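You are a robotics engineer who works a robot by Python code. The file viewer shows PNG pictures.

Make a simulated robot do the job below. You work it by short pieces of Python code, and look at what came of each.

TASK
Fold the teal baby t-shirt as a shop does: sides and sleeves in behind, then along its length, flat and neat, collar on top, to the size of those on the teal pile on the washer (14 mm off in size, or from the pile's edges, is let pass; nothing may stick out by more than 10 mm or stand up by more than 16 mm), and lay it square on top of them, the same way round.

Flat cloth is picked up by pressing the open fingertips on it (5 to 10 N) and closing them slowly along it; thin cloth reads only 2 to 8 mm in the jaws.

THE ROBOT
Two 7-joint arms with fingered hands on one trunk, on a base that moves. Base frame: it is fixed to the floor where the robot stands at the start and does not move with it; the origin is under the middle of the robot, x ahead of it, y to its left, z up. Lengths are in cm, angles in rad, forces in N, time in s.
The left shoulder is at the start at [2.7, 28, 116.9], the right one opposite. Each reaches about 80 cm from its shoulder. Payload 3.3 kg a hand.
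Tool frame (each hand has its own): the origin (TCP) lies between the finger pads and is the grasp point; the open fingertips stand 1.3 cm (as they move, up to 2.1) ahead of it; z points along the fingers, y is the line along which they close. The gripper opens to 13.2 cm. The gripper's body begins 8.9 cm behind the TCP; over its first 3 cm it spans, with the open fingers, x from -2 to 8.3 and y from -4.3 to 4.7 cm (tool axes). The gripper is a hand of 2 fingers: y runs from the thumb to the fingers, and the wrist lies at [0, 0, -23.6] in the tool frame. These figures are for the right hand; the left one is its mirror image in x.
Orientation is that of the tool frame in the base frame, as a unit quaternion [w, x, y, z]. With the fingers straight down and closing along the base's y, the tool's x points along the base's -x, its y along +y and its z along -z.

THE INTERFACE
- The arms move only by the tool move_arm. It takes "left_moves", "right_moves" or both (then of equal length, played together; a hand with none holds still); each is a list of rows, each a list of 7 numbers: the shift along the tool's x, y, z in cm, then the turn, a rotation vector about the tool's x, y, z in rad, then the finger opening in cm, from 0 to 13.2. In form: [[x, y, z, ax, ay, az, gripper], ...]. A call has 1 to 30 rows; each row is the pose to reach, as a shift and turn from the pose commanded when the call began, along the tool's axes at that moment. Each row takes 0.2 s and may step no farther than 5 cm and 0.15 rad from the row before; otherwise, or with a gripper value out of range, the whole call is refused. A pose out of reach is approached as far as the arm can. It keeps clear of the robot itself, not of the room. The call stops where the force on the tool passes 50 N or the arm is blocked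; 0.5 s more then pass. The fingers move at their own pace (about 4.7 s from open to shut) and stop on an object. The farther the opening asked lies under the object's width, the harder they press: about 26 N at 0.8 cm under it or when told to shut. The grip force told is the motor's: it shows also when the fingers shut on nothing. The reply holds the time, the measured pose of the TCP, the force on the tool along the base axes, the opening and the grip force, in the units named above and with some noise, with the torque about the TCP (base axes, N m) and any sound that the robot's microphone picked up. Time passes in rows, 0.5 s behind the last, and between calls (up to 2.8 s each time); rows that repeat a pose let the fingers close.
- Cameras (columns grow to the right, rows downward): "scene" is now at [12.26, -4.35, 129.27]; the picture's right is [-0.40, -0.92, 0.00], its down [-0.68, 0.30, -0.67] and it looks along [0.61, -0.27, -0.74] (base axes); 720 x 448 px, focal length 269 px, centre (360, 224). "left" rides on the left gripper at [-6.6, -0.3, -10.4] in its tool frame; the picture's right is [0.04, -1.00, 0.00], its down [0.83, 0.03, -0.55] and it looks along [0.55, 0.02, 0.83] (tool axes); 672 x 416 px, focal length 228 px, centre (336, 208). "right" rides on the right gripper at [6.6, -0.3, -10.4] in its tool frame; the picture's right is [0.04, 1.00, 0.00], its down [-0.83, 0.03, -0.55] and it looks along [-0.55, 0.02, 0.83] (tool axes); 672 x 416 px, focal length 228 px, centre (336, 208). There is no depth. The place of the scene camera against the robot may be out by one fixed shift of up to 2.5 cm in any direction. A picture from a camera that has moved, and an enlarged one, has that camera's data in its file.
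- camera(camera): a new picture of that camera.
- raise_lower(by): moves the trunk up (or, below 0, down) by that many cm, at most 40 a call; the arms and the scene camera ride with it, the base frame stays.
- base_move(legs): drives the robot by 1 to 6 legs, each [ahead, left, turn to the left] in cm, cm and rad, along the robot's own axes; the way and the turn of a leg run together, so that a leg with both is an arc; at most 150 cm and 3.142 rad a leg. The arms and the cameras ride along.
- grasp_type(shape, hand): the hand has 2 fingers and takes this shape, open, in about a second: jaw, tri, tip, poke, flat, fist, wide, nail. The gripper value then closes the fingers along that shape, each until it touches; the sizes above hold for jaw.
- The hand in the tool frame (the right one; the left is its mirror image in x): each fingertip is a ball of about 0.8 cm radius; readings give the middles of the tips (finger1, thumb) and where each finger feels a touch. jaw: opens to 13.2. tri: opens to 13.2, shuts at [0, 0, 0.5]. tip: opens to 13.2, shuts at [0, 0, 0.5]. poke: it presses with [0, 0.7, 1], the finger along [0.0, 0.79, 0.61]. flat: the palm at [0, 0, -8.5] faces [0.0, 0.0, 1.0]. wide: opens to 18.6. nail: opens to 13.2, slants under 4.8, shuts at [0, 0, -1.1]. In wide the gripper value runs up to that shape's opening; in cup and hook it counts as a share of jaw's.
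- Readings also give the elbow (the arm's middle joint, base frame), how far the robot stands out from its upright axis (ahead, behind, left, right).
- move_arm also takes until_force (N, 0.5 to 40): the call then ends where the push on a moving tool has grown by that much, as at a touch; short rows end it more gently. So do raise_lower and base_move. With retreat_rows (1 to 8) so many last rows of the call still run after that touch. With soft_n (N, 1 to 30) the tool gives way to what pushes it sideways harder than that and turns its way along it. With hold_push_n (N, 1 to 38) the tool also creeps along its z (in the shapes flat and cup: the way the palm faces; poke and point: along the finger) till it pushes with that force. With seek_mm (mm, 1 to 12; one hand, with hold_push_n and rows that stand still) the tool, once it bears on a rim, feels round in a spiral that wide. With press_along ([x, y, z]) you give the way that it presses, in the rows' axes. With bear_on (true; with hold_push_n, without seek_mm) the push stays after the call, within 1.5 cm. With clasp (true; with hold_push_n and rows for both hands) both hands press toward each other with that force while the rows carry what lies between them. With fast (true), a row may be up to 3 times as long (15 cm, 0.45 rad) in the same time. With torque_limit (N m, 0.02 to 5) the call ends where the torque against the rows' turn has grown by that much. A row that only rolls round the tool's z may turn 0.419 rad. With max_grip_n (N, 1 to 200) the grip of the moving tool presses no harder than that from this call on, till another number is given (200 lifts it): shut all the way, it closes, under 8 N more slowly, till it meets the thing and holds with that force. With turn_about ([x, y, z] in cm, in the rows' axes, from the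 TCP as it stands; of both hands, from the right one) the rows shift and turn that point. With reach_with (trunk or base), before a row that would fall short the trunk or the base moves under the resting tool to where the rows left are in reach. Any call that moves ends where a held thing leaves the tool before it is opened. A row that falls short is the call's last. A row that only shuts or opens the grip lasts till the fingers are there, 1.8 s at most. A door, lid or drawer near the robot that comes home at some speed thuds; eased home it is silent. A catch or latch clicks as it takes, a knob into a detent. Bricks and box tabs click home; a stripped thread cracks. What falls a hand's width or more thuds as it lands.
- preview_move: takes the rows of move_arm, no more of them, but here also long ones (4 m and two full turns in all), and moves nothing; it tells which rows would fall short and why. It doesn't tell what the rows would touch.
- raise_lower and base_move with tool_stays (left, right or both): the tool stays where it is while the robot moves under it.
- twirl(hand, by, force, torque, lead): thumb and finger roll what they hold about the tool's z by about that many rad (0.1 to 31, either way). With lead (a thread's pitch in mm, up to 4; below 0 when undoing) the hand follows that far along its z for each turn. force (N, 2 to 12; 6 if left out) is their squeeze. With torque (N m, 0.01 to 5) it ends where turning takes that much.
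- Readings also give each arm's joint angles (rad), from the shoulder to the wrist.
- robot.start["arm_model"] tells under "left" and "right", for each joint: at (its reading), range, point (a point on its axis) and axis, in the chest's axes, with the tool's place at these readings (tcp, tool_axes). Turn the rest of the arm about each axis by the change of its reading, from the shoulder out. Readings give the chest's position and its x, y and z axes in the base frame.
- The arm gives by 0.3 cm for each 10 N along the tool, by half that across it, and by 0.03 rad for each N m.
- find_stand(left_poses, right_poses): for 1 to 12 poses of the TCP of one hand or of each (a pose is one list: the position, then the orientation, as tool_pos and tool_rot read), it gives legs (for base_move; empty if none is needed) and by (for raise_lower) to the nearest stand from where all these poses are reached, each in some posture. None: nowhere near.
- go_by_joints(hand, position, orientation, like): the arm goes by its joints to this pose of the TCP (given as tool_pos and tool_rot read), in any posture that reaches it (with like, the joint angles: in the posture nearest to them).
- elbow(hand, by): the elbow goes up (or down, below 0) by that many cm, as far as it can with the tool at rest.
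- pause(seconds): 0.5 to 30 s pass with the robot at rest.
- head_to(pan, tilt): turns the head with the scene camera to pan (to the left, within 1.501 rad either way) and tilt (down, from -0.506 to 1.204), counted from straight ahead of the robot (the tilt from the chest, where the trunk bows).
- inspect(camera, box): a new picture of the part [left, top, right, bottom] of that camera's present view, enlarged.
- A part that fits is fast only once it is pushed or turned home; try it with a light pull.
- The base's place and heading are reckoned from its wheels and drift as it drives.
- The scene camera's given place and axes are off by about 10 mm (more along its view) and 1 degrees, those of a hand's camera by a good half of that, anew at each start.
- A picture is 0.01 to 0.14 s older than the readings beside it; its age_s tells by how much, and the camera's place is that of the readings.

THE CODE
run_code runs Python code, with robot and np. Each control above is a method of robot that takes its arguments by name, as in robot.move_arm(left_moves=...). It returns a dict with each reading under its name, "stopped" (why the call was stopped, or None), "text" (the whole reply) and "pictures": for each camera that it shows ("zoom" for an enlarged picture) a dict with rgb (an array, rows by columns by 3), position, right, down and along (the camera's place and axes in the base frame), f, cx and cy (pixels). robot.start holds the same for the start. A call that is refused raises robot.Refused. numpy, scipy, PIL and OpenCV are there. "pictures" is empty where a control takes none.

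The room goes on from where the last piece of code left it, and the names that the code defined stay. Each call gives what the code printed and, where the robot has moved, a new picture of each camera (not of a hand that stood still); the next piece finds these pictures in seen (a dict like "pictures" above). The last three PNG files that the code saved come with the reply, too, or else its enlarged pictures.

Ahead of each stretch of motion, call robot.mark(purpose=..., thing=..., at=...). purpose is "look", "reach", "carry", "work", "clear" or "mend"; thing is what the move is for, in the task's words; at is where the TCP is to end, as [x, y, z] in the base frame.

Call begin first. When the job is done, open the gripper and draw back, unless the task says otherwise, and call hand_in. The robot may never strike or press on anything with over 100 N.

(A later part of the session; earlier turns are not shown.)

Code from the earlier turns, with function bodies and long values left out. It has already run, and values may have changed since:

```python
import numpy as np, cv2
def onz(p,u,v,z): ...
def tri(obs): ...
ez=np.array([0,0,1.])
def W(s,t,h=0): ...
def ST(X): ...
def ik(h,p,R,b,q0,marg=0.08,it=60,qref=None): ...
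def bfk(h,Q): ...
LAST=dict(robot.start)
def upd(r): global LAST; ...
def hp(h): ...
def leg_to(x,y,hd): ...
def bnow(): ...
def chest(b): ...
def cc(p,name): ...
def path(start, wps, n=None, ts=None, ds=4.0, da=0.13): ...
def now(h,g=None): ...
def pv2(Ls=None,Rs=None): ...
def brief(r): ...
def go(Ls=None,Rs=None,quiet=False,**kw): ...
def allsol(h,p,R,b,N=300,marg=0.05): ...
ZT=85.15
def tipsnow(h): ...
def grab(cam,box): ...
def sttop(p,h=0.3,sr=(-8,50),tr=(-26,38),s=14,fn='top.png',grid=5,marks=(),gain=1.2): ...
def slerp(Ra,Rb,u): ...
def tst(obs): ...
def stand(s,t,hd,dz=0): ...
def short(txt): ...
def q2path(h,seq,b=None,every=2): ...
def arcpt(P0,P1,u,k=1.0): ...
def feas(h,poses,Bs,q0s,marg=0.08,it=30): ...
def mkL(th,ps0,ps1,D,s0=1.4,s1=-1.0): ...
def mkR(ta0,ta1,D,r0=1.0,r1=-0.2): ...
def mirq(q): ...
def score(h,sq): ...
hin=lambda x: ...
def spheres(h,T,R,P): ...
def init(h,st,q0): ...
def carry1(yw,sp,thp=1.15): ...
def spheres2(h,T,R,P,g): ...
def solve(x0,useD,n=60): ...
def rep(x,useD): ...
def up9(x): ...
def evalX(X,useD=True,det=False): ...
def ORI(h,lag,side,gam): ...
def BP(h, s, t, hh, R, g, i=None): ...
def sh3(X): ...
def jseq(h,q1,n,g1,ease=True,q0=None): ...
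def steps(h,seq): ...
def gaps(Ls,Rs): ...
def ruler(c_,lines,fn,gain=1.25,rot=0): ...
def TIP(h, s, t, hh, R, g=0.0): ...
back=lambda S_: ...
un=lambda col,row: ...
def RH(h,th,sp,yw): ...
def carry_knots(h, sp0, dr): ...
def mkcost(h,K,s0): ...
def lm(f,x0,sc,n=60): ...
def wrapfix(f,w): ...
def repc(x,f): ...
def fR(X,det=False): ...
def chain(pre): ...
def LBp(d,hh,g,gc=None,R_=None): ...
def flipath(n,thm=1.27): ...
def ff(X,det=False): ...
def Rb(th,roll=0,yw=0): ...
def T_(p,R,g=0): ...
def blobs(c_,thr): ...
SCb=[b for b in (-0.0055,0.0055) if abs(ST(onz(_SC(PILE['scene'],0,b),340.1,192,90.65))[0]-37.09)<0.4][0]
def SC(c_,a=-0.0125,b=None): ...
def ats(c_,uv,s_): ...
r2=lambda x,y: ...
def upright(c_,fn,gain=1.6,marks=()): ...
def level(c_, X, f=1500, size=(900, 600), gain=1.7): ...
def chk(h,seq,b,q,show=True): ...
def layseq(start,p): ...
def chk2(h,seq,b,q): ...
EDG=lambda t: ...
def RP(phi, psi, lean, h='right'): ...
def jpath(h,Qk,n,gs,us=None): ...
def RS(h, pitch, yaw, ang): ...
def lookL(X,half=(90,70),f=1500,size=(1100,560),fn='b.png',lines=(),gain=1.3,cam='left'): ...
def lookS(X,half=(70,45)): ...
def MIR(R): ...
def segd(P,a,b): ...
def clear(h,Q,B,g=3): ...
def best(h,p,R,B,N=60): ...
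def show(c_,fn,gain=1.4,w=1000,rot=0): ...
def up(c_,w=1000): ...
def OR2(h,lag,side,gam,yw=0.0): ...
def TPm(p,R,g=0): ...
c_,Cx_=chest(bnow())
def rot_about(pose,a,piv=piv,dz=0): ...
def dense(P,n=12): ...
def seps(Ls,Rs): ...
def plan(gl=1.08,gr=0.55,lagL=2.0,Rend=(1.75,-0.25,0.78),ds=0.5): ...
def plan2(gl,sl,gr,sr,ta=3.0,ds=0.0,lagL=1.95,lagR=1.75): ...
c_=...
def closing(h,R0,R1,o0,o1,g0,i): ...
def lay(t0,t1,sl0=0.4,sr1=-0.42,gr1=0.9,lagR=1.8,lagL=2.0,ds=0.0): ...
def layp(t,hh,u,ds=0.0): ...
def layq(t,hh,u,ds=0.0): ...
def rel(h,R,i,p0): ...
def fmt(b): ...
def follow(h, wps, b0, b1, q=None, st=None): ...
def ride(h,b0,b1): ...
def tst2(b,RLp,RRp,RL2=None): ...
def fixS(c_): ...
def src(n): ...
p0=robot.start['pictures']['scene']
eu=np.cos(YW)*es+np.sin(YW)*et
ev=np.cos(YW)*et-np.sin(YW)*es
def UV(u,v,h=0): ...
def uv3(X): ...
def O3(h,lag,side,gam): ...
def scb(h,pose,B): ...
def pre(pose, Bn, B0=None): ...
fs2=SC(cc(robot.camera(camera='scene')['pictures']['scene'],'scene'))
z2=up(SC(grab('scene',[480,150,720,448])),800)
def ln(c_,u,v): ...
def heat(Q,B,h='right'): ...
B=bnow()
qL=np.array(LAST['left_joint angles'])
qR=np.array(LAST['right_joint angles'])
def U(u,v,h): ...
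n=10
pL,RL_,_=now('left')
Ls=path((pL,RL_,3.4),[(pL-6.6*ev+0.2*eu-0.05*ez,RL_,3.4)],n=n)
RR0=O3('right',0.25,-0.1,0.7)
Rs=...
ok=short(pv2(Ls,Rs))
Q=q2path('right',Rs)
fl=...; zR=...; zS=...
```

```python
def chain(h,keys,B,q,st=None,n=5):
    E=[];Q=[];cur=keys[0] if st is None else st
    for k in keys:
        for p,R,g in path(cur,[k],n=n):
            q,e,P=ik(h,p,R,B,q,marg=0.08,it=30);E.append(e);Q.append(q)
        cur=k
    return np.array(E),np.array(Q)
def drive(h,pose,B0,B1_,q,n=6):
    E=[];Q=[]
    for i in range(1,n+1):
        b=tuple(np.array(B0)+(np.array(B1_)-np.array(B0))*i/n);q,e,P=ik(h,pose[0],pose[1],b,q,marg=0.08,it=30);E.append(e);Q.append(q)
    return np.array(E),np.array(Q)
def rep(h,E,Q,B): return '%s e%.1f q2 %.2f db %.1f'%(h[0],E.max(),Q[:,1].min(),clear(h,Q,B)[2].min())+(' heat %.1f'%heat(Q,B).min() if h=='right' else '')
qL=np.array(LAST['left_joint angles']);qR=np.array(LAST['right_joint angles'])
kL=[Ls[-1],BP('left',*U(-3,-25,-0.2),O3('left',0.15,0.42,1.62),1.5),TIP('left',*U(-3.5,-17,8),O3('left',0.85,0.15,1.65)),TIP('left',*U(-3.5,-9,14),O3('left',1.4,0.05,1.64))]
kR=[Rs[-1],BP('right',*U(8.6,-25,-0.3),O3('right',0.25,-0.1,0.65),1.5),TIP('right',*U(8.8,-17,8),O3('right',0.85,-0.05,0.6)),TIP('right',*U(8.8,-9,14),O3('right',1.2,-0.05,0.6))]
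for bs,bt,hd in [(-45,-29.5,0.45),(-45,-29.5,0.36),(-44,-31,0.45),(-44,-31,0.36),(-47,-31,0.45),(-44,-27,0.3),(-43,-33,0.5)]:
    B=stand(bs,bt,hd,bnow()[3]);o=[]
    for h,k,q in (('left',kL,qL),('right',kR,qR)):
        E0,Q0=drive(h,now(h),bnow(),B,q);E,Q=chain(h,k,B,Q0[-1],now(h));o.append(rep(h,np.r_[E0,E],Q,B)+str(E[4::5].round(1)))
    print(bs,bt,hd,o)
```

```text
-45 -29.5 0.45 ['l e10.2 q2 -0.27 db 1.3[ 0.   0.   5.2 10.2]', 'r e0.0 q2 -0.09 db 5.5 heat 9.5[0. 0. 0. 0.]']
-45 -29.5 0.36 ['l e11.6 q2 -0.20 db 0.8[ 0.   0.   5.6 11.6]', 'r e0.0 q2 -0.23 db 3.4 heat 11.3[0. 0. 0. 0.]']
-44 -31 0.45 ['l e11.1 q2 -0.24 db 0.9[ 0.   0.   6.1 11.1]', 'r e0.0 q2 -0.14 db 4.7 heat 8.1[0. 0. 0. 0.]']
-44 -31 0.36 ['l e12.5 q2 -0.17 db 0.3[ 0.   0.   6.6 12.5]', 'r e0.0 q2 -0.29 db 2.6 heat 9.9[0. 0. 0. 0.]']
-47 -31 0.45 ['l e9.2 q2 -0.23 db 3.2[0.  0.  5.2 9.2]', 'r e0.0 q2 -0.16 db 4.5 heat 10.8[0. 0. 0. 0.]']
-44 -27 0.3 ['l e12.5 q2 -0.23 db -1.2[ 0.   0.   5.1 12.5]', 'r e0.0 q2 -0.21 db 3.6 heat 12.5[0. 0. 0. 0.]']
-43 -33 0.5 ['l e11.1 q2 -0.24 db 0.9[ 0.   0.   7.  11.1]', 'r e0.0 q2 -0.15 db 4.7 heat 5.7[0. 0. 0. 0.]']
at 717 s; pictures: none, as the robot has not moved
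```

```python
def RLr_(lag,pitch=0.45,yaw=0.0): return RS('left',pitch,yaw,-np.pi/2+lag)
print(np.round(RLr_(0.15,0.42,0.03).T@O3('left',0.15,0.42,1.62),2))
for pit,yw in [(0.45,0.0),(0.6,-0.05)]:
  kL=[Ls[-1],BP('left',*U(-3,-25,-0.2),RLr_(0.15,0.45,yw),1.5),TIP('left',*U(-3.5,-17,8),RLr_(0.85,pit,yw)),TIP('left',*U(-3.5,-9,14),RLr_(1.35,pit,yw))]
  for bs,bt,hd in [(-45,-29.5,0.45),(-45,-29.5,0.36),(-47,-31,0.45),(-47,-29.5,0.4)]:
    B=stand(bs,bt,hd,bnow()[3]);o=[]
    for h,k,q in (('left',kL,qL),('right',kR,qR)):
        E0,Q0=drive(h,now(h),bnow(),B,q);E,Q=chain(h,k,B,Q0[-1],now(h));o.append(rep(h,np.r_[E0,E],Q,B)+str(E[4::5].round(1))+(str(Q[9::5].round(1).tolist()) if h=='left' else ''))
    print(pit,bs,bt,hd,o)
```

```text
[[ 1.    0.01 -0.06]
 [-0.01  1.    0.  ]
 [ 0.06 -0.    1.  ]]
0.45 -45 -29.5 0.45 ['l e0.0 q2 -0.21 db 2.0[0. 0. 0. 0.][[1.3, -0.2, -1.9, 1.6, -0.6, -1.4, 2.5], [1.2, 0.2, -1.6, 2.0, -0.4, -1.5, 2.7], [0.7, 0.3, -1.0, 2.2, -0.2, -1.5, 2.4]]', 'r e0.0 q2 -0.09 db 5.5 heat 9.5[0. 0. 0. 0.]']
0.45 -45 -29.5 0.36 ['l e0.0 q2 -0.12 db 2.3[0. 0. 0. 0.][[1.2, -0.1, -1.8, 1.6, -0.6, -1.5, 2.5], [1.1, 0.2, -1.5, 2.1, -0.5, -1.6, 2.7], [0.8, 0.4, -1.0, 2.3, -0.1, -1.6, 2.4]]', 'r e0.0 q2 -0.23 db 3.4 heat 11.3[0. 0. 0. 0.]']
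0.45 -47 -31 0.45 ['l e0.0 q2 -0.18 db 3.2[0. 0. 0. 0.][[1.3, -0.2, -1.9, 1.5, -0.5, -1.3, 2.4], [1.2, 0.2, -1.6, 2.0, -0.3, -1.4, 2.6], [0.6, 0.2, -0.8, 2.2, -0.4, -1.4, 2.3]]', 'r e0.0 q2 -0.16 db 4.5 heat 10.8[0. 0. 0. 0.]']
0.45 -47 -29.5 0.4 ['l e0.0 q2 -0.17 db 3.4[0. 0. 0. 0.][[1.3, -0.2, -1.9, 1.5, -0.5, -1.4, 2.4], [1.2, 0.2, -1.6, 2.0, -0.4, -1.5, 2.7], [0.7, 0.3, -0.9, 2.2, -0.2, -1.5, 2.4]]', 'r e0.0 q2 -0.18 db 4.2 heat 12.3[0. 0. 0. 0.]']
0.6 -45 -29.5 0.45 ['l e0.0 q2 -0.23 db -0.5[0. 0. 0. 0.][[1.3, -0.2, -1.9, 1.6, -0.5, -1.3, 2.5], [0.7, 0.1, -1.0, 2.0, -0.7, -1.5, 2.3], [0.4, -0.2, -0.4, 2.2, -0.6, -1.7, 1.9]]', 'r e0.0 q2 -0.09 db 5.5 heat 9.5[0. 0. 0. 0.]']
0.6 -45 -29.5 0.36 ['l e0.0 q2 -0.11 db 1.5[0. 0. 0. 0.][[1.3, -0.1, -1.9, 1.7, -0.6, -1.4, 2.5], [0.7, 0.1, -1.0, 2.1, -0.6, -1.6, 2.2], [0.4, -0.1, -0.4, 2.3, -0.4, -1.7, 1.8]]', 'r e0.0 q2 -0.23 db 3.4 heat 11.3[0. 0. 0. 0.]']
0.6 -47 -31 0.45 ['l e0.0 q2 -0.32 db -1.4[0. 0. 0. 0.][[1.4, -0.2, -2.0, 1.6, -0.4, -1.3, 2.4], [0.8, 0.1, -0.9, 1.9, -0.8, -1.4, 2.3], [0.4, -0.3, -0.2, 2.1, -0.8, -1.6, 1.9]]', 'r e0.0 q2 -0.16 db 4.5 heat 10.8[0. 0. 0. 0.]']
0.6 -47 -29.5 0.4 ['l e0.0 q2 -0.21 db 0.1[0. 0. 0. 0.][[1.3, -0.2, -1.9, 1.6, -0.5, -1.3, 2.5], [0.8, 0.1, -1.0, 1.9, -0.7, -1.5, 2.3], [0.4, -0.2, -0.3, 2.2, -0.6, -1.6, 1.9]]', 'r e0.0 q2 -0.18 db 4.2 heat 12.3[0. 0. 0. 0.]']
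at 717 s; pictures: none, as the robot has not moved
```

```python
B2=stand(-47,-30.5,0.44)
r=upd(robot.base_move(legs=[leg_to(*B2[:3])],tool_stays='both'));brief(r);print(bnow(),[uv3(x) for x in tipsnow('left')])
n=10;pL,RL_,_=now('left')
Ls=path((pL,RL_,3.4),[(pL-6.5*ev+0.2*eu+(1.88-(pL[2]-ZT))*ez,RL_,3.4)],n=n)
Rs=path(now('right',4.0),[BP('right',*U(8.4,-29.5,2.5),slerp(hp('right')[1],RR0,0.6),4.0),BP('right',*U(7.0,-30.5,-2.2),RR0,4.0)],n=n)
ok=short(pv2(Ls,Rs));Q=q2path('right',Rs);print(ok,steps('right',Rs),gaps(Ls,Rs)[0].min(),heat(Q,bnow()).min())
fl=cc(robot.camera(camera='left')['pictures']['left'],'left')
sttop(fl,h=0.3,sr=(-10,16),tr=(-32,-2),s=24,grid=2,fn='a.png',marks=[[UV(-6.8,0)[:2],UV(-6.8,-23.6)[:2],UV(15,-23.6)[:2]]])
```

```text
t=718.8 stopped=None
L st=[  3.41 -11.83] h=1.95 F=[0.9, 0.5, 0.3] w=2.55 g=0.8 q=[0.75, -0.03, -0.81, 1.53, -0.42, -1.36, 2.59] tips=[[-0.1, 1.94, 0.38], [-0.08, -1.96, 0.45]]
R st=[  8.95 -21.74] h=7.12 F=[-0.4, 0.1, 0.7] w=3.78 g=0.0 q=[1.44, 0.75, -2.08, 1.67, 0.36, -0.1, -2.41] tips=[[0.11, 2.76, 0.56], [-0.07, -2.96, 0.42]]
stops so far: 2
(0.44, -51.11, 0.44, 0.0799999999999983) [array([  2.74, -10.13,   1.75]), array([  2.75, -14.03,   1.68])]
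every row is in reach (np.float64(1.5), np.float64(0.056)) 7.1 11.6
at 719 s; pictures: scene, left, a.png
```

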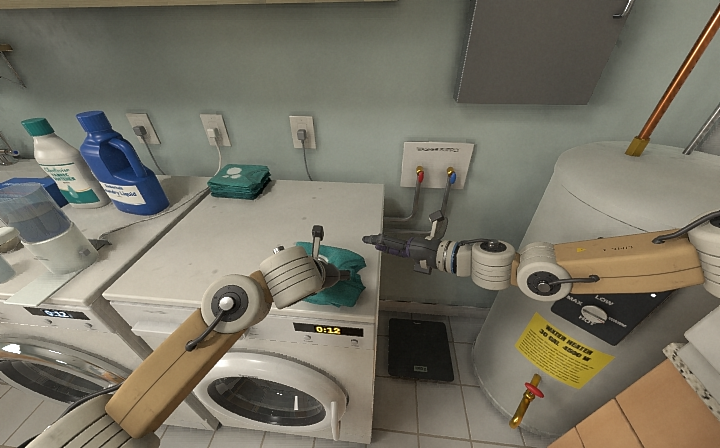

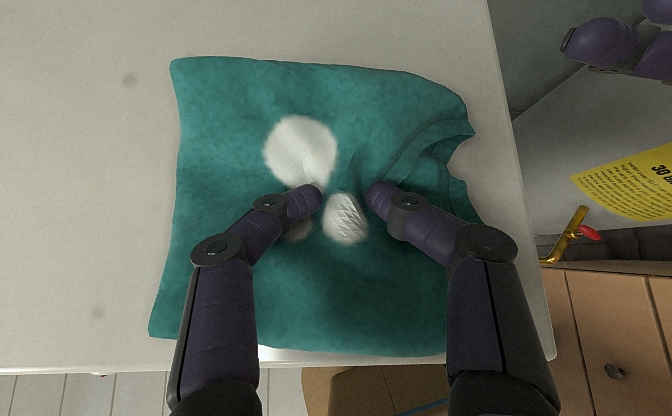

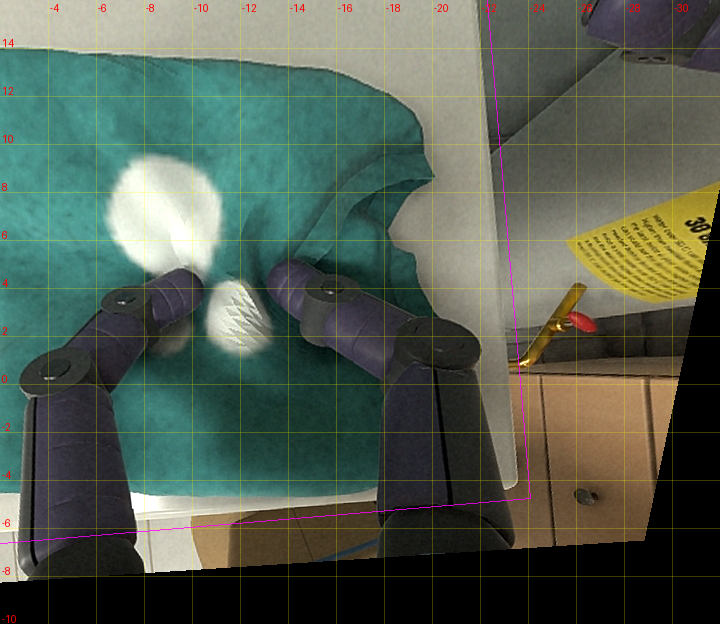

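```python
Ls=[(p,R,3.7) for p,R,g in Ls]
r=go(Ls,Rs);print([uv3(x) for x in tipsnow('left')],[uv3(x) for x in tipsnow('right')],sh3(LAST['right_elbow']))
zR=up(grab('right',[200,100,470,400]),900);ruler(zR,[],'b.png',1.6)
zS=up(lookS(W(4,-22,1),(50,44)),1100);ruler(zS,[],'c.png',1.3)
zL=up(grab('left',[380,30,640,380]),700);ruler(zL,[],'a.png',1.4)
```

```text
t=720.8 stopped=stopped in row 4 (right hand): the arm was blocked (forearm on something outside); the commanded pose is now the measured one
L st=[  3.56 -13.21] h=2.04 F=[0.7, 0.8, -0.5] w=3.82 g=0.1 q=[0.77, -0.05, -0.85, 1.5, -0.38, -1.37, 2.6] tips=[[-0.03, 2.71, 0.6], [0.02, -2.68, 0.4]]
R st=[  9.22 -22.7 ] h=7.11 F=[-0.9, 0.4, 0.7] w=3.80 g=0.0 q=[1.38, 0.79, -2.04, 1.69, 0.42, -0.11, -2.37] tips=[[0.11, 2.76, 0.56], [-0.07, -2.96, 0.42]]
left joints allow a turn about the tool's z of: [5.76, -1.222]
right joints allow a turn about the tool's z of: [6.283, -0.873]
the right forearm leant on something, up to 54 N
hardest press of base, trunk or arm so far: 52 N
stops so far: 3
stopped in row 4 (right hand): the arm was blocked (forearm on something outside); the commanded pose is now the measured one
[array([  2.88, -10.75,   1.63]), array([  2.68, -16.14,   1.74])] [array([  8.71, -24.11,   4.8 ]), array([  6.21, -21.78,   9.39])] [ -8.13 -65.66  25.55]
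at 721 s; hardest press of base, trunk or arm so far: 52 N; pictures: scene, right, left, b.png, c.png, a.png
```

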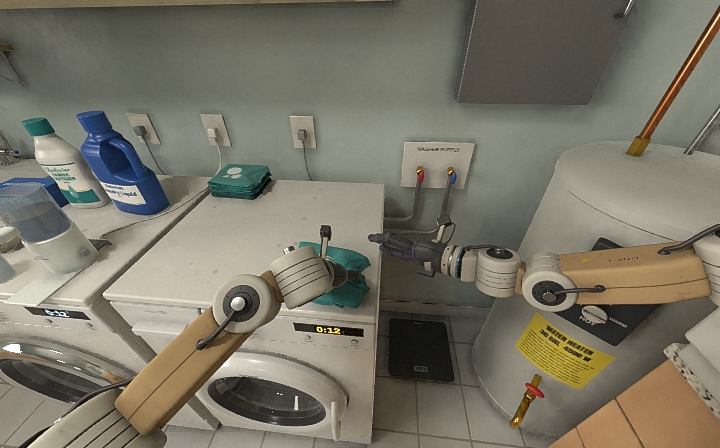

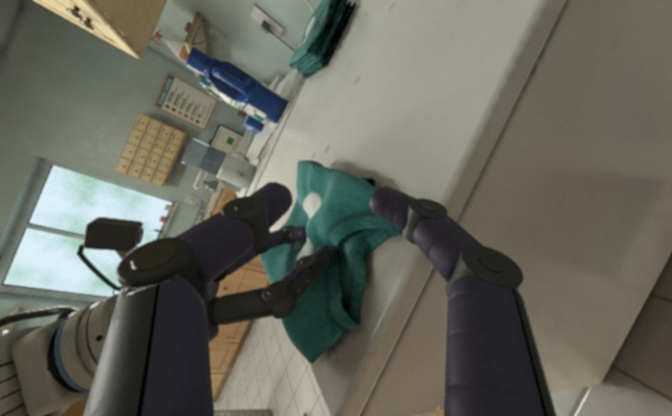

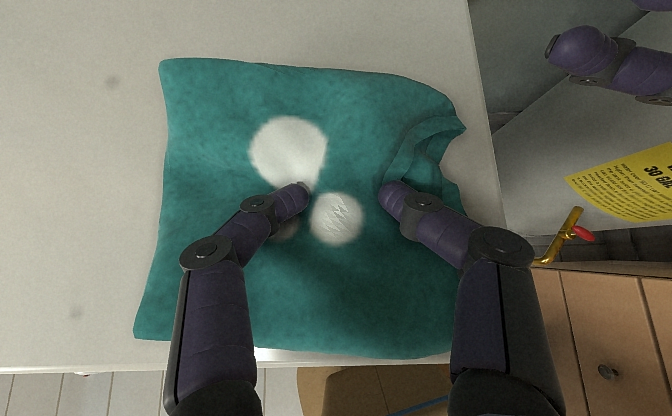

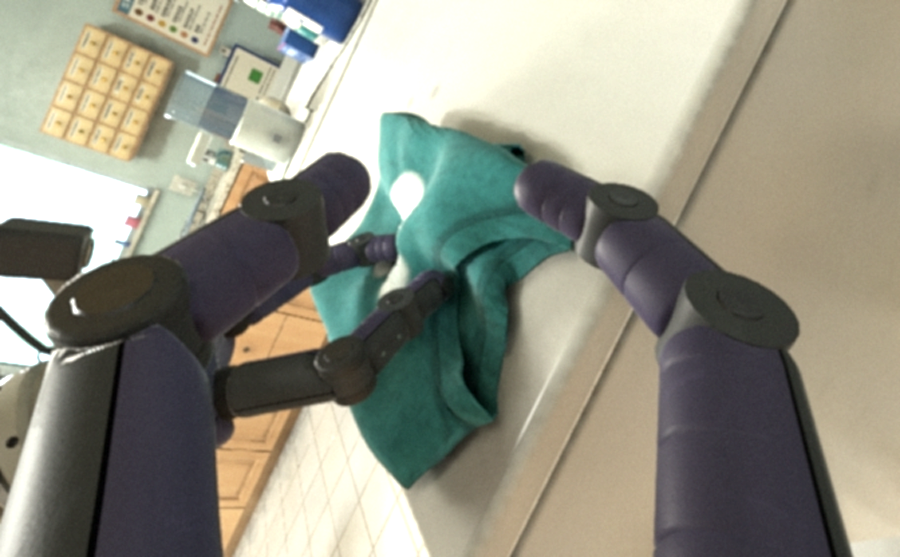

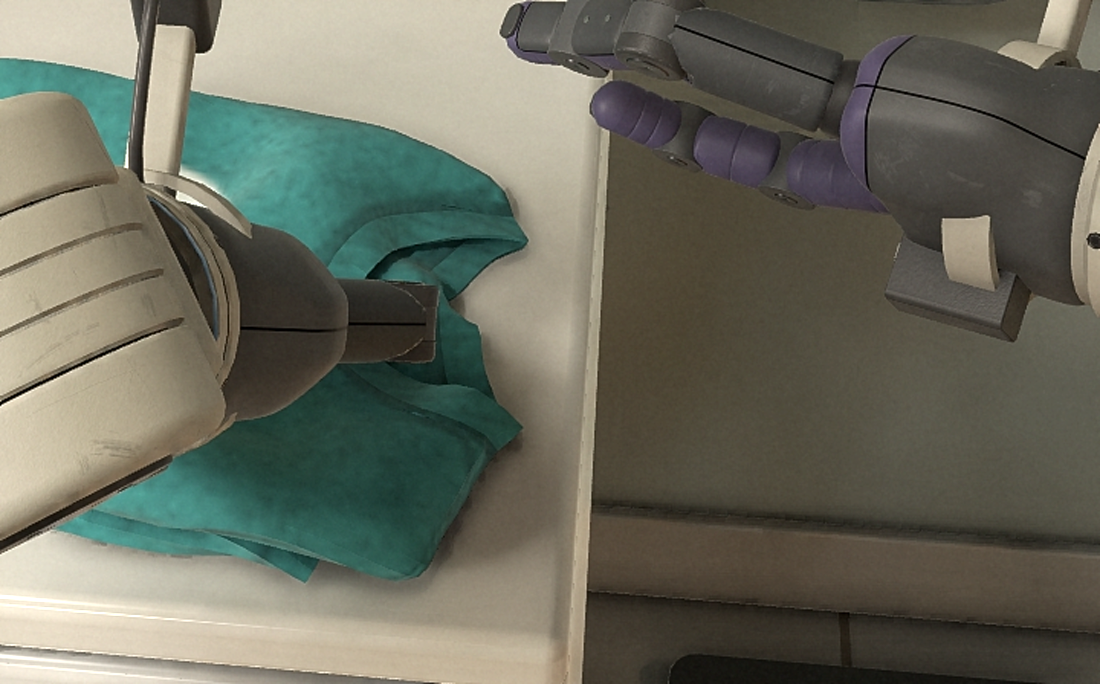

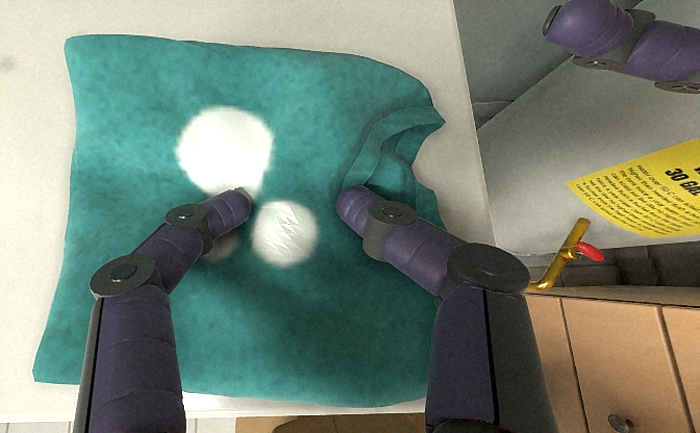

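```python
fs3=SC(cc(r['pictures']['scene'],'scene'))
robot.mark(purpose='look',thing='obstacle at the right elbow',at=[float(x) for x in hp('right')[0]])
r=upd(robot.head_to(pan=-0.95,tilt=0.55));brief(r)
fs4=SC(cc(robot.camera(camera='scene')['pictures']['scene'],'scene'))
c_,Cx_=chest(bnow());T_x,R_x,P_x,A_x=bfk('right',np.atleast_2d(LAST['right_joint angles']));PJ=c_+P_x[0]@Cx_.T
print([sh3(x).round(1).tolist() for x in PJ])
ruler(up(fs4,1440),[list(PJ)],'a.png',1.2)
```

```text
Traceback (most recent call last):
  File "code453", line 2, in <module>
    fs3=SC(cc(r['pictures']['scene'],'scene'))
              ~~~~~~~~~~~~~^^^^^^^^^
KeyError: 'scene'
at 721 s; hardest press of base, trunk or arm so far: 52 N; pictures: none, as the robot has not moved
```

```python
fs3=SC(cc(robot.camera(camera='scene')['pictures']['scene'],'scene'))
robot.mark(purpose='look',thing='obstacle at the right elbow',at=[float(x) for x in hp('right')[0]])
r=upd(robot.head_to(pan=-0.95,tilt=0.55));brief(r)
fs4=SC(cc(robot.camera(camera='scene')['pictures']['scene'],'scene'))
c_,Cx_=chest(bnow());T_x,R_x,P_x,A_x=bfk('right',np.atleast_2d(LAST['right_joint angles']));PJ=c_+P_x[0]@Cx_.T
print([sh3(x).round(1).tolist() for x in PJ])
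ruler(up(fs4,1440),[list(PJ)],'a.png',1.2)
```

```text
t=722.3 stopped=None
L st=[  3.51 -13.07] h=2.04 F=[1.1, 0.6, -0.6] w=3.72 g=0.1 q=[0.77, -0.05, -0.85, 1.5, -0.38, -1.37, 2.6] tips=[[0.02, 2.56, 0.45], [0.02, -2.68, 0.4]]
R st=[  9.18 -22.58] h=7.12 F=[-0.5, 0.3, 0.4] w=3.80 g=0.1 q=[1.38, 0.78, -2.04, 1.69, 0.42, -0.11, -2.37] tips=[[0.11, 2.76, 0.56], [-0.07, -2.96, 0.42]]
hardest press of base, trunk or arm so far: 52 N
stops so far: 3
[[-36.9, -49.2, 32.1], [-34.6, -55.4, 32.1], [-26.8, -59.1, 30.7], [-7.8, -65.5, 25.9], [-2.2, -50.3, 14.1], [-0.2, -43.6, 12.8], [2.0, -38.7, 11.6]]
at 722 s; hardest press of base, trunk or arm so far: 52 N; pictures: scene, a.png
```

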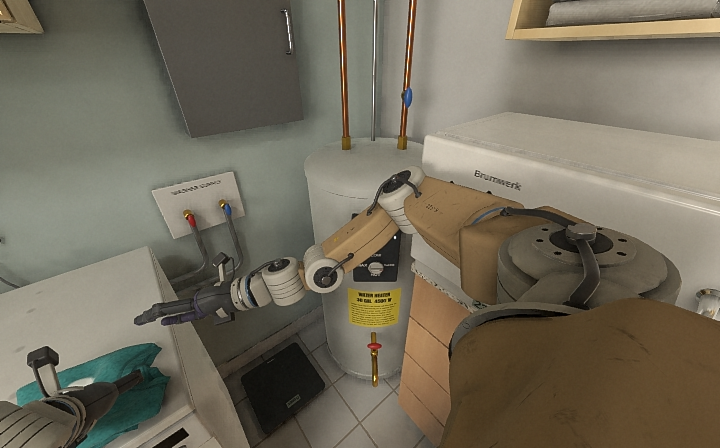

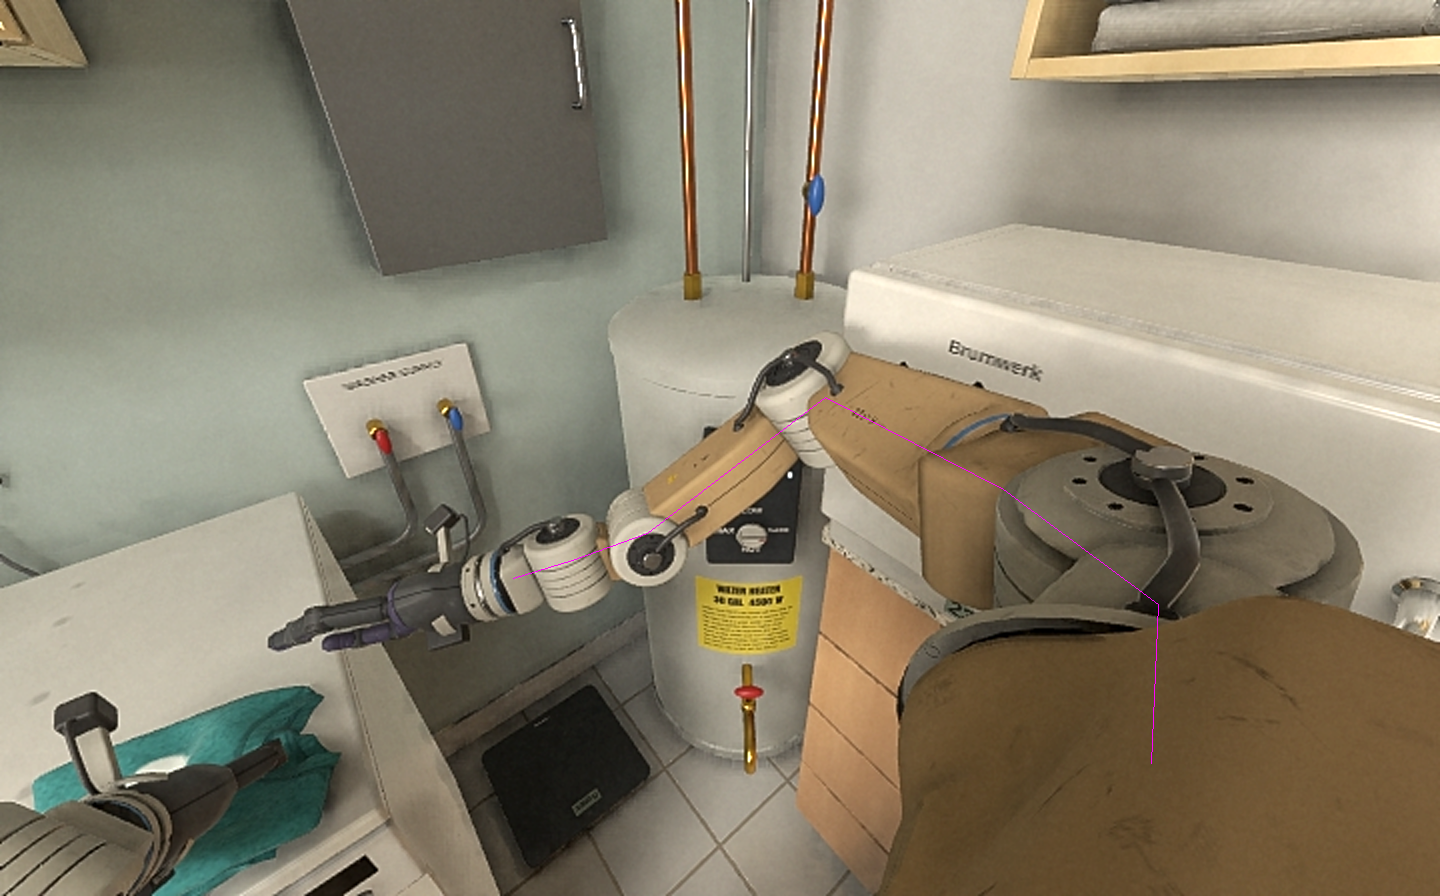

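```python
fs4u=up(fs4,1440)
z4=up(SC(grab('scene',[400,110,560,330])),700);ruler(z4,[],'a.png',1.1)
print('counter corner',tst([(fs4u,823,535),(fs2,720,300)]) if 0 else '', [uv3(onz(fs4u,u,v,0)) for u,v in [(800,800),(870,895)]],'heater floor',[uv3(onz(fs4u,u,v,0)) for u,v in [(660,712),(740,757),(800,740)]],'washer foot line')
for h_ in (88,90,92): print(h_,[uv3(onz(fs4u,u,v,h_)) for u,v in [(824,528),(945,605)]])
def wall(Q,B,h='right'):
    c,Cx=chest(B);T,R,P,A=bfk(h,np.atleast_2d(Q));P=c+P@Cx.T;v=(P-W(0,0,0))@ev
    return np.minimum.reduce([v[:,3]-6.0,v[:,2]-9,v[:,1]-9,v[:,4]-6]).round(1)+70.6
print('now',wall(LAST['right_joint angles'],bnow()))
for B in (bnow(),stand(-47,-27,0.4),stand(-50,-26,0.3)):
  for gam,lag in ((0.7,0.25),(0.7,0.6),(1.0,0.3),(0.4,0.5)):
    p,R,_=BP('right',*U(8.6,-25.2,-0.3),O3('right',lag,-0.15,gam),2.0)
    Qs,Es=allsol('right',p,R,B,N=80,marg=0.1)
    if len(Qs):
        w=wall(Qs,B);dj,dt,db=clear('right',Qs,B);sc=np.minimum(w-2,db+2);i=sc.argmax()
        print(np.round(B[:3],2),gam,lag,'wall',w[i].round(1),'db',db[i].round(1),Qs[i].round(2),'range',w.min().round(1),w.max().round(1))
```

```text
counter corner  [array([ -4.47, -81.45, -85.15]), array([-25.23, -79.74, -85.15])] heater floor [array([ 32.83, -68.51, -85.15]), array([ 11.2 , -77.13, -85.15]), array([  4.97, -91.21, -85.15])] washer foot line
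88 [array([ -8.32, -73.16,   2.85]), array([-24.4 , -73.82,   2.85])]
90 [array([ -9.74, -71.32,   4.85]), array([-25.09, -71.95,   4.85])]
92 [array([-11.15, -69.48,   6.85]), array([-25.78, -70.08,   6.85])]
now [0.]
[  0.85 -51.21   0.44] 0.7 0.25 wall 9.3 db 2.5 [ 0.21 -0.02  0.2   1.49 -0.8  -0.2   2.9 ] range 0.4 9.3
[  0.85 -51.21   0.44] 0.7 0.6 wall 9.3 db 3.6 [ 0.25  0.06  0.01  1.68 -0.68 -0.6   2.89] range 0.1 9.3
[  0.85 -51.21   0.44] 1.0 0.3 wall 8.3 db 11.2 [ 1.17  0.36 -2.47  1.43  1.3  -0.77 -2.25] range 4.6 9.3
[  0.85 -51.21   0.44] 0.4 0.5 wall 9.3 db 4.4 [ 0.55 -0.05  0.51  1.29 -1.37 -0.71  2.9 ] range -0.4 9.3
[  0.79 -47.98   0.4 ] 0.7 0.25 wall 6.6 db 13.8 [ 1.28  0.57 -2.47  1.45  1.04 -0.29 -1.99] range 1.4 12.1
[  0.79 -47.98   0.4 ] 0.7 0.6 wall 12.1 db 3.5 [ 0.26  0.04  0.1   1.68 -0.82 -0.59  2.9 ] range 0.9 12.1
[  0.79 -47.98   0.4 ] 1.0 0.3 wall 10.4 db 11.8 [ 1.17  0.41 -2.47  1.46  1.3  -0.69 -2.26] range 5.1 12.1
[  0.79 -47.98   0.4 ] 0.4 0.5 wall 6.5 db 11.0 [ 0.56  0.47 -0.33  1.42 -0.91 -0.13 -2.9 ] range 0.8 6.5
[ -2.28 -47.24   0.3 ] 0.7 0.25 wall 12.6 db 6.3 [ 1.4  -0.2   2.45  1.03  1.23 -1.18 -0.84] range 4.5 12.6
[ -2.28 -47.24   0.3 ] 0.7 0.6 wall 12.4 db 5.0 [ 0.45  0.08 -0.04  1.41 -0.77 -0.49  2.88] range 3.6 12.6
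[ -2.28 -47.24   0.3 ] 1.0 0.3 wall 10.9 db 10.9 [ 1.23  0.32 -2.47  1.26  1.07 -0.61 -1.98] range 7.2 12.6
[ -2.28 -47.24   0.3 ] 0.4 0.5 wall 12.6 db 8.0 [ 1.53 -0.1   2.47  0.85  1.25 -0.6  -0.81] range 4.8 12.6
at 722 s; hardest press of base, trunk or arm so far: 52 N; pictures: a.png
```

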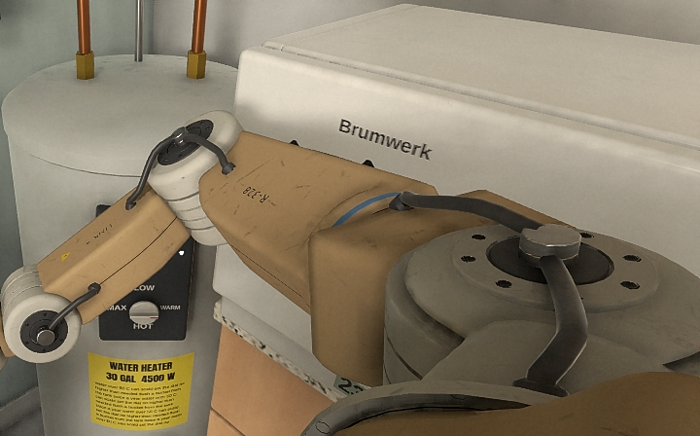

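```python
BA=stand(-49,-26,0.35,bnow()[3])
qL=np.array(LAST['left_joint angles']);qR=np.array(LAST['right_joint angles'])
kL=[Ls[-1],BP('left',*U(-3,-25,-0.2),RLr_(0.15,0.45,-0.02),1.5),TIP('left',*U(-3.5,-18,8),RLr_(0.8,0.45,-0.02))]
RR0=O3('right',0.3,-0.1,0.85)
kR=[BP('right',*U(6.2,-29.5,-2.2),RR0,4.0),BP('right',*U(8.6,-25,-0.3),RR0,1.5),TIP('right',*U(8.8,-18,8),O3('right',0.8,-0.05,0.7))]
for h,k,q in (('left',kL,qL),('right',kR,qR)):
    E0,Q0=drive(h,now(h),bnow(),BA,q);E,Q=chain(h,k,BA,Q0[-1],now(h));print(rep(h,np.r_[E0,E],Q,BA),E[4::5].round(1),Q0[-1].round(2),wall(Q,BA).round(1) if h=='right' else '')
    if h=='right':
        print([wall(Q0[i],tuple(np.array(bnow())+(np.array(BA)-np.array(bnow()))*(i+1)/6))[0].round(1) for i in range(6)])
```

```text
l e0.0 q2 -0.24 db 2.7 [0. 0. 0.] [ 0.81 -0.06 -0.93  1.44 -0.3  -1.39  2.66] 
r e0.0 q2 0.50 db 13.3 heat 16.4 [0. 0. 0.] [ 1.38  0.72 -2.04  1.51  0.39  0.08 -2.31] [2.1 1.7 1.5 1.5 1.7 2.3 3.  3.7 4.4 5.1 4.8 5.  5.8 7.2 9.4]
[np.float64(0.5), np.float64(0.9), np.float64(1.3), np.float64(1.8), np.float64(2.3), np.float64(2.8)]
at 722 s; hardest press of base, trunk or arm so far: 52 N; pictures: none, as the robot has not moved
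```

```python
RR0=O3('right',0.3,-0.1,0.9)
kR=[BP('right',*U(6.0,-27.0,3.0),slerp(hp('right')[1],RR0,0.8),4.0),BP('right',*U(5.5,-28.5,-2.2),RR0,4.0),BP('right',*U(8.6,-25,-0.3),RR0,1.5),TIP('right',*U(8.8,-18,8),O3('right',0.8,-0.05,0.7))]
for b_ in [(-49,-24,0.3),(-50,-24,0.33),(-48,-23,0.27),(-51,-25,0.3)]:
  BA=stand(*b_,bnow()[3]);print(b_)
  for h,k,q in (('left',kL,qL),('right',kR,qR)):
    E0,Q0=drive(h,now(h),bnow(),BA,q);E,Q=chain(h,k,BA,Q0[-1],now(h));print('  ',rep(h,np.r_[E0,E],Q,BA),E[4::5].round(1),Q[9].round(2),(wall(Q0[-1],BA),wall(Q,BA).min().round(1)) if h=='right' else '')
```

```text
(-49, -24, 0.3)
   l e0.0 q2 -0.25 db 2.7 [0. 0. 0.] [ 1.23 -0.25 -1.83  1.38 -0.51 -1.37  2.4 ] 
   r e0.0 q2 0.48 db 13.0 heat 17.5 [0. 0. 0. 0.] [ 0.98  0.69 -1.96  1.57  0.82 -0.26 -2.32] (array([3.9]), np.float64(2.0))
(-50, -24, 0.33)
   l e0.0 q2 -0.29 db 2.1 [0. 0. 0.] [ 1.25 -0.29 -1.86  1.31 -0.46 -1.3   2.36] 
   r e0.0 q2 0.52 db 13.3 heat 17.7 [0. 0. 0. 0.] [ 0.98  0.72 -1.96  1.56  0.83 -0.26 -2.3 ] (array([4.2]), np.float64(2.2))
(-48, -23, 0.27)
   l e0.0 q2 -0.25 db 2.9 [0. 0. 0.] [ 1.2  -0.25 -1.8   1.41 -0.56 -1.44  2.42] 
   r e0.0 q2 0.48 db 13.0 heat 17.7 [0. 0. 0. 0.] [ 0.98  0.69 -1.96  1.58  0.82 -0.24 -2.33] (array([4.]), np.float64(2.0))
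(-51, -25, 0.3)
   l e0.0 q2 -0.23 db 2.8 [0. 0. 0.] [ 1.26 -0.23 -1.85  1.34 -0.45 -1.3   2.36] 
   r e0.0 q2 0.43 db 12.5 heat 18.2 [0. 0. 0. 0.] [ 1.    0.65 -1.93  1.48  0.77 -0.24 -2.26] (array([4.8]), np.float64(2.4))
at 722 s; hardest press of base, trunk or arm so far: 52 N; pictures: none, as the robot has not moved
```

```python
BA=stand(-50.5,-25,0.3,bnow()[3])
def elb(h,q,B):
    c,Cx=chest(B);T,R,P,A=bfk(h,np.atleast_2d(q));return uv3(c+P[0,3]@Cx.T)
E0,Q0=drive('right',now('right'),bnow(),BA,qR);q=Q0[-1].copy();print(elb('right',q,BA))
for k in range(4):
    q=q+np.array([0.25,-0.05,-0.2,0,0,0,0]);q,e,P=ik('right',*hp('right'),BA,q,marg=0.08,it=40)
    E,Q=chain('right',kR,BA,q,now('right'));print(q.round(2),elb('right',q,BA),rep('right',E,Q,BA),wall(q,BA),wall(Q,BA).min().round(1),Q[14].round(2))
```

```text
[-20.08 -60.08  25.29]
[ 1.44  0.61 -2.17  1.35  0.48  0.16 -2.18] [-19.47 -59.34  26.45] r e0.0 q2 0.41 db 12.4 heat 17.9 [5.3] 2.9 [ 1.1   0.52 -2.03  1.34  0.75 -0.3  -2.12]
[ 1.5   0.57 -2.3   1.34  0.58  0.13 -2.1 ] [-18.9  -58.43  27.5 ] r e0.0 q2 0.38 db 12.1 heat 17.7 [6.2] 3.8 [ 1.16  0.49 -2.15  1.33  0.81 -0.34 -2.05]
[ 1.54  0.52 -2.43  1.32  0.67  0.09 -2.03] [-18.42 -57.47  28.36] r e0.0 q2 0.35 db 11.7 heat 17.5 [7.1] 4.7 [ 1.21  0.46 -2.26  1.32  0.86 -0.39 -1.99]
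[ 1.56  0.51 -2.46  1.31  0.7   0.08 -2.01] [-18.27 -57.14  28.59] r e0.0 q2 0.33 db 11.6 heat 17.4 [7.5] 5.0 [ 1.23  0.45 -2.3   1.32  0.87 -0.4  -1.97]
at 722 s; hardest press of base, trunk or arm so far: 52 N; pictures: none, as the robot has not moved
```

```python
robot.mark(purpose='mend',thing='right elbow off the appliance',at=[float(x) for x in hp('right')[0]])
r=upd(robot.base_move(legs=[leg_to(*BA[:3])],tool_stays='both'));brief(r);print(bnow(),uv3(LAST['right_elbow']),wall(LAST['right_joint angles'],bnow()))
if r['stopped'] is None:
    r=upd(robot.elbow(hand='right',by=3));brief(r);print(uv3(LAST['right_elbow']),wall(LAST['right_joint angles'],bnow()))
z4=up(SC(grab('scene',[300,60,620,400])),800);ruler(z4,[],'a.png',1.1)
```

```text
t=724.9 stopped=None
L st=[  3.46 -13.01] h=2.04 F=[1.1, 0.1, -1.0] w=2.51 g=1.3 q=[0.82, -0.05, -0.91, 1.44, -0.28, -1.41, 2.66] tips=[[-0.07, 1.68, 0.35], [-0.03, -1.85, 0.35]]
R st=[  9.21 -22.51] h=7.11 F=[-0.4, 0.3, 0.6] w=3.80 g=0.0 q=[1.39, 0.65, -2.01, 1.39, 0.36, 0.17, -2.27] tips=[[0.11, 2.76, 0.56], [-0.07, -2.96, 0.42]]
hardest press of base, trunk or arm so far: 52 N
stops so far: 3
(-2.78, -46.14, 0.3, 0.0799999999999983) [-20.33 -60.35  25.25] [4.3]
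t=725.9 stopped=None
L st=[  3.46 -13.  ] h=2.04 F=[1.0, 0.1, -0.8] w=2.26 g=0.3 q=[0.82, -0.05, -0.91, 1.44, -0.28, -1.41, 2.66] tips=[[0.03, 1.83, 0.53], [-0.02, -1.97, 0.57]]
R st=[  9.23 -22.51] h=7.15 F=[-0.2, 0.3, 0.4] w=3.80 g=0.1 q=[1.54, 0.56, -2.36, 1.35, 0.62, 0.1, -2.08] tips=[[0.11, 2.76, 0.56], [-0.07, -2.96, 0.42]]
hardest press of base, trunk or arm so far: 52 N
stops so far: 3
[-18.94 -58.15  28.05] [6.5]
at 726 s; hardest press of base, trunk or arm so far: 52 N; pictures: scene, left, a.png
```

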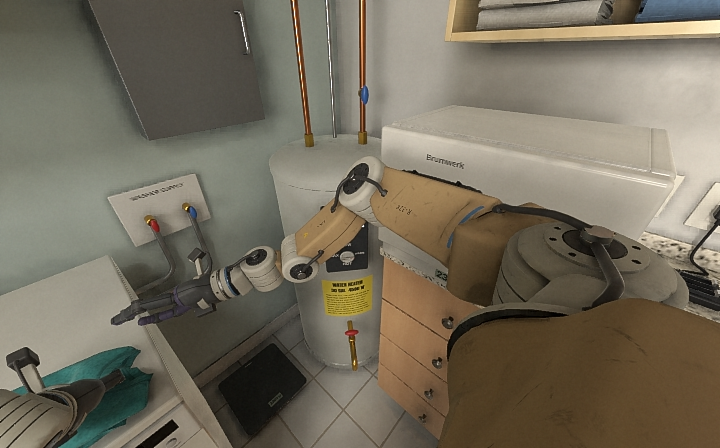

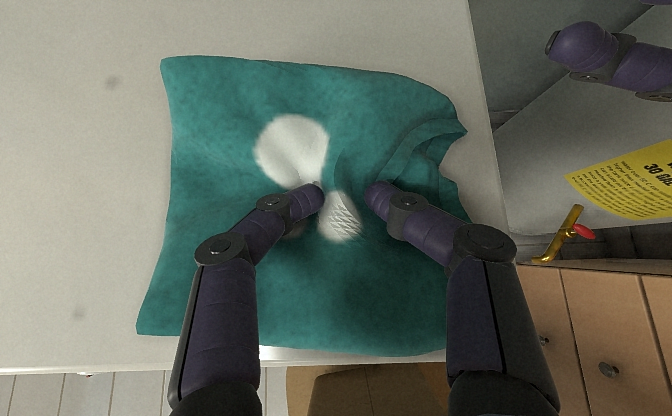

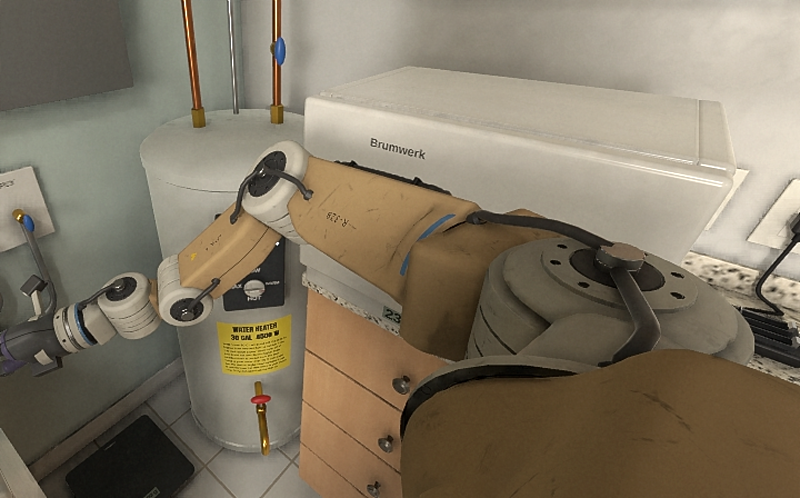

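```python
z5=up(SC(grab('scene',[380,120,510,210])),1100);ruler(z5,[],'a.png',1.2)
for nm,o in [('tl corner',[(fs4u,851,275),(z4,306,100)]),('B',[(fs4u,950,340),(z4,372,138)]),('k',[(fs4u,1041,380),(z4,425,159)]),('bump1',[(fs4u,904,361),(z4,353,160)]),('bump2',[(fs4u,980,380),(z4,416,175)]),('counter',[(fs4u,823,533),(z4,303,280)])]:
    X,e=tri(o);print(nm,uv3(X),e)
```

```text
tl corner [-12.33 -67.29  35.36] [0.11 0.11]
B [-19.89 -70.87  31.29] [0.01 0.01]
k [-27.29 -70.02  30.8 ] [0.09 0.09]
bump1 [ -4.8  -90.9   18.65] [0.53 0.53]
bump2 [-44.31 -23.62  50.26] [1.38 1.38]
counter [ -3.44 -79.34  -4.9 ] [0.06 0.06]
at 726 s; hardest press of base, trunk or arm so far: 52 N; pictures: a.png
```

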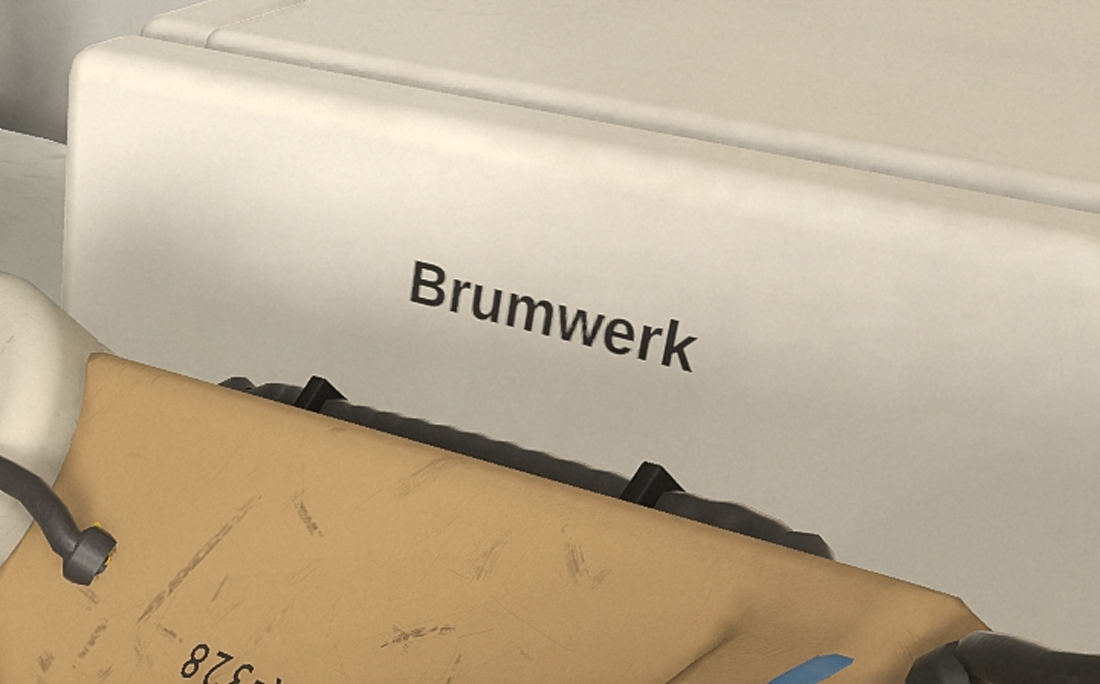

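```python
robot.mark(purpose='mend',thing='teal baby t-shirt (slide it to the right edge)',at=[float(x) for x in W(*U(2.7,-18.7,1.9))])
r=upd(robot.head_to(pan=-0.05,tilt=0.62))
n=11;pL,RL_,_=now('left');print(uv3(pL))
pe=W(*U(uv3(pL)[0]+0.1,-18.8,1.82))
Ls=path((pL,RL_,2.6),[(pL+0.1*ez,RL_,3.6),(pL-0.2*ez-0.3*ev,RL_,3.7),(pe,RL_,3.7)],n=n,ts=[0.2,0.36,1])
Rs=path(now('right',4.0),kR[:2],n=n)
ok=short(pv2(Ls,Rs));Q=q2path('right',Rs);print(ok,steps('right',Rs),gaps(Ls,Rs)[0].min(),wall(Q,bnow()).round(1))
if ok=='every row is in reach' and wall(Q,bnow()).min()>3.5:
    r=go(Ls[:6],Rs[:6]);print(wall(LAST['right_joint angles'],bnow()))
    if r['stopped'] is None and wall(LAST['right_joint angles'],bnow())[0]>3.5:
        r=go(Ls[6:],Rs[6:]);print(wall(LAST['right_joint angles'],bnow()))
    print([uv3(x) for x in tipsnow('left')],[uv3(x) for x in tipsnow('right')],uv3(LAST['right_elbow']))
    zR=up(grab('right',[200,100,470,400]),900);ruler(zR,[],'b.png',1.6)
    zS=up(lookS(W(4,-22,1),(50,44)),1100);ruler(zS,[],'c.png',1.3)
    zL=up(grab('left',[380,30,640,380]),700);ruler(zL,[],'a.png',1.4)
```

```text
[  2.34 -13.25   2.04]
every row is in reach (np.float64(2.16), np.float64(0.056)) 4.0 [6.  5.5 5.1 4.7 4.5 4.3 4.2 4.1 4.3 4.9 5.5]
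t=729.2 stopped=None
L st=[  3.56 -14.07] h=1.85 F=[1.3, 1.1, -1.2] w=2.89 g=4.9 q=[0.83, -0.08, -0.94, 1.41, -0.18, -1.4, 2.6] tips=[[-0.01, 1.69, 0.24], [0.08, -1.86, 0.35]]
R st=[  7.68 -25.04] h=6.25 F=[-0.3, 0.6, 0.5] w=3.80 g=0.0 q=[1.32, 0.7, -2.13, 1.62, 0.64, -0.22, -2.22] tips=[[0.11, 2.76, 0.56], [-0.07, -2.96, 0.42]]
left joints allow a turn about the tool's z of: [5.585, -1.047]
right joints allow a turn about the tool's z of: [6.283, -0.873]
hardest press of base, trunk or arm so far: 52 N
stops so far: 3
[3.]
[array([  2.54, -12.63,   1.69]), array([  2.52, -16.18,   1.54])] [array([  6.57, -26.26,   3.72]), array([  5.12, -24.17,   8.84])] [-21.59 -61.75  23.85]
at 729 s; hardest press of base, trunk or arm so far: 52 N; pictures: scene, right, left, b.png, c.png, a.png
```

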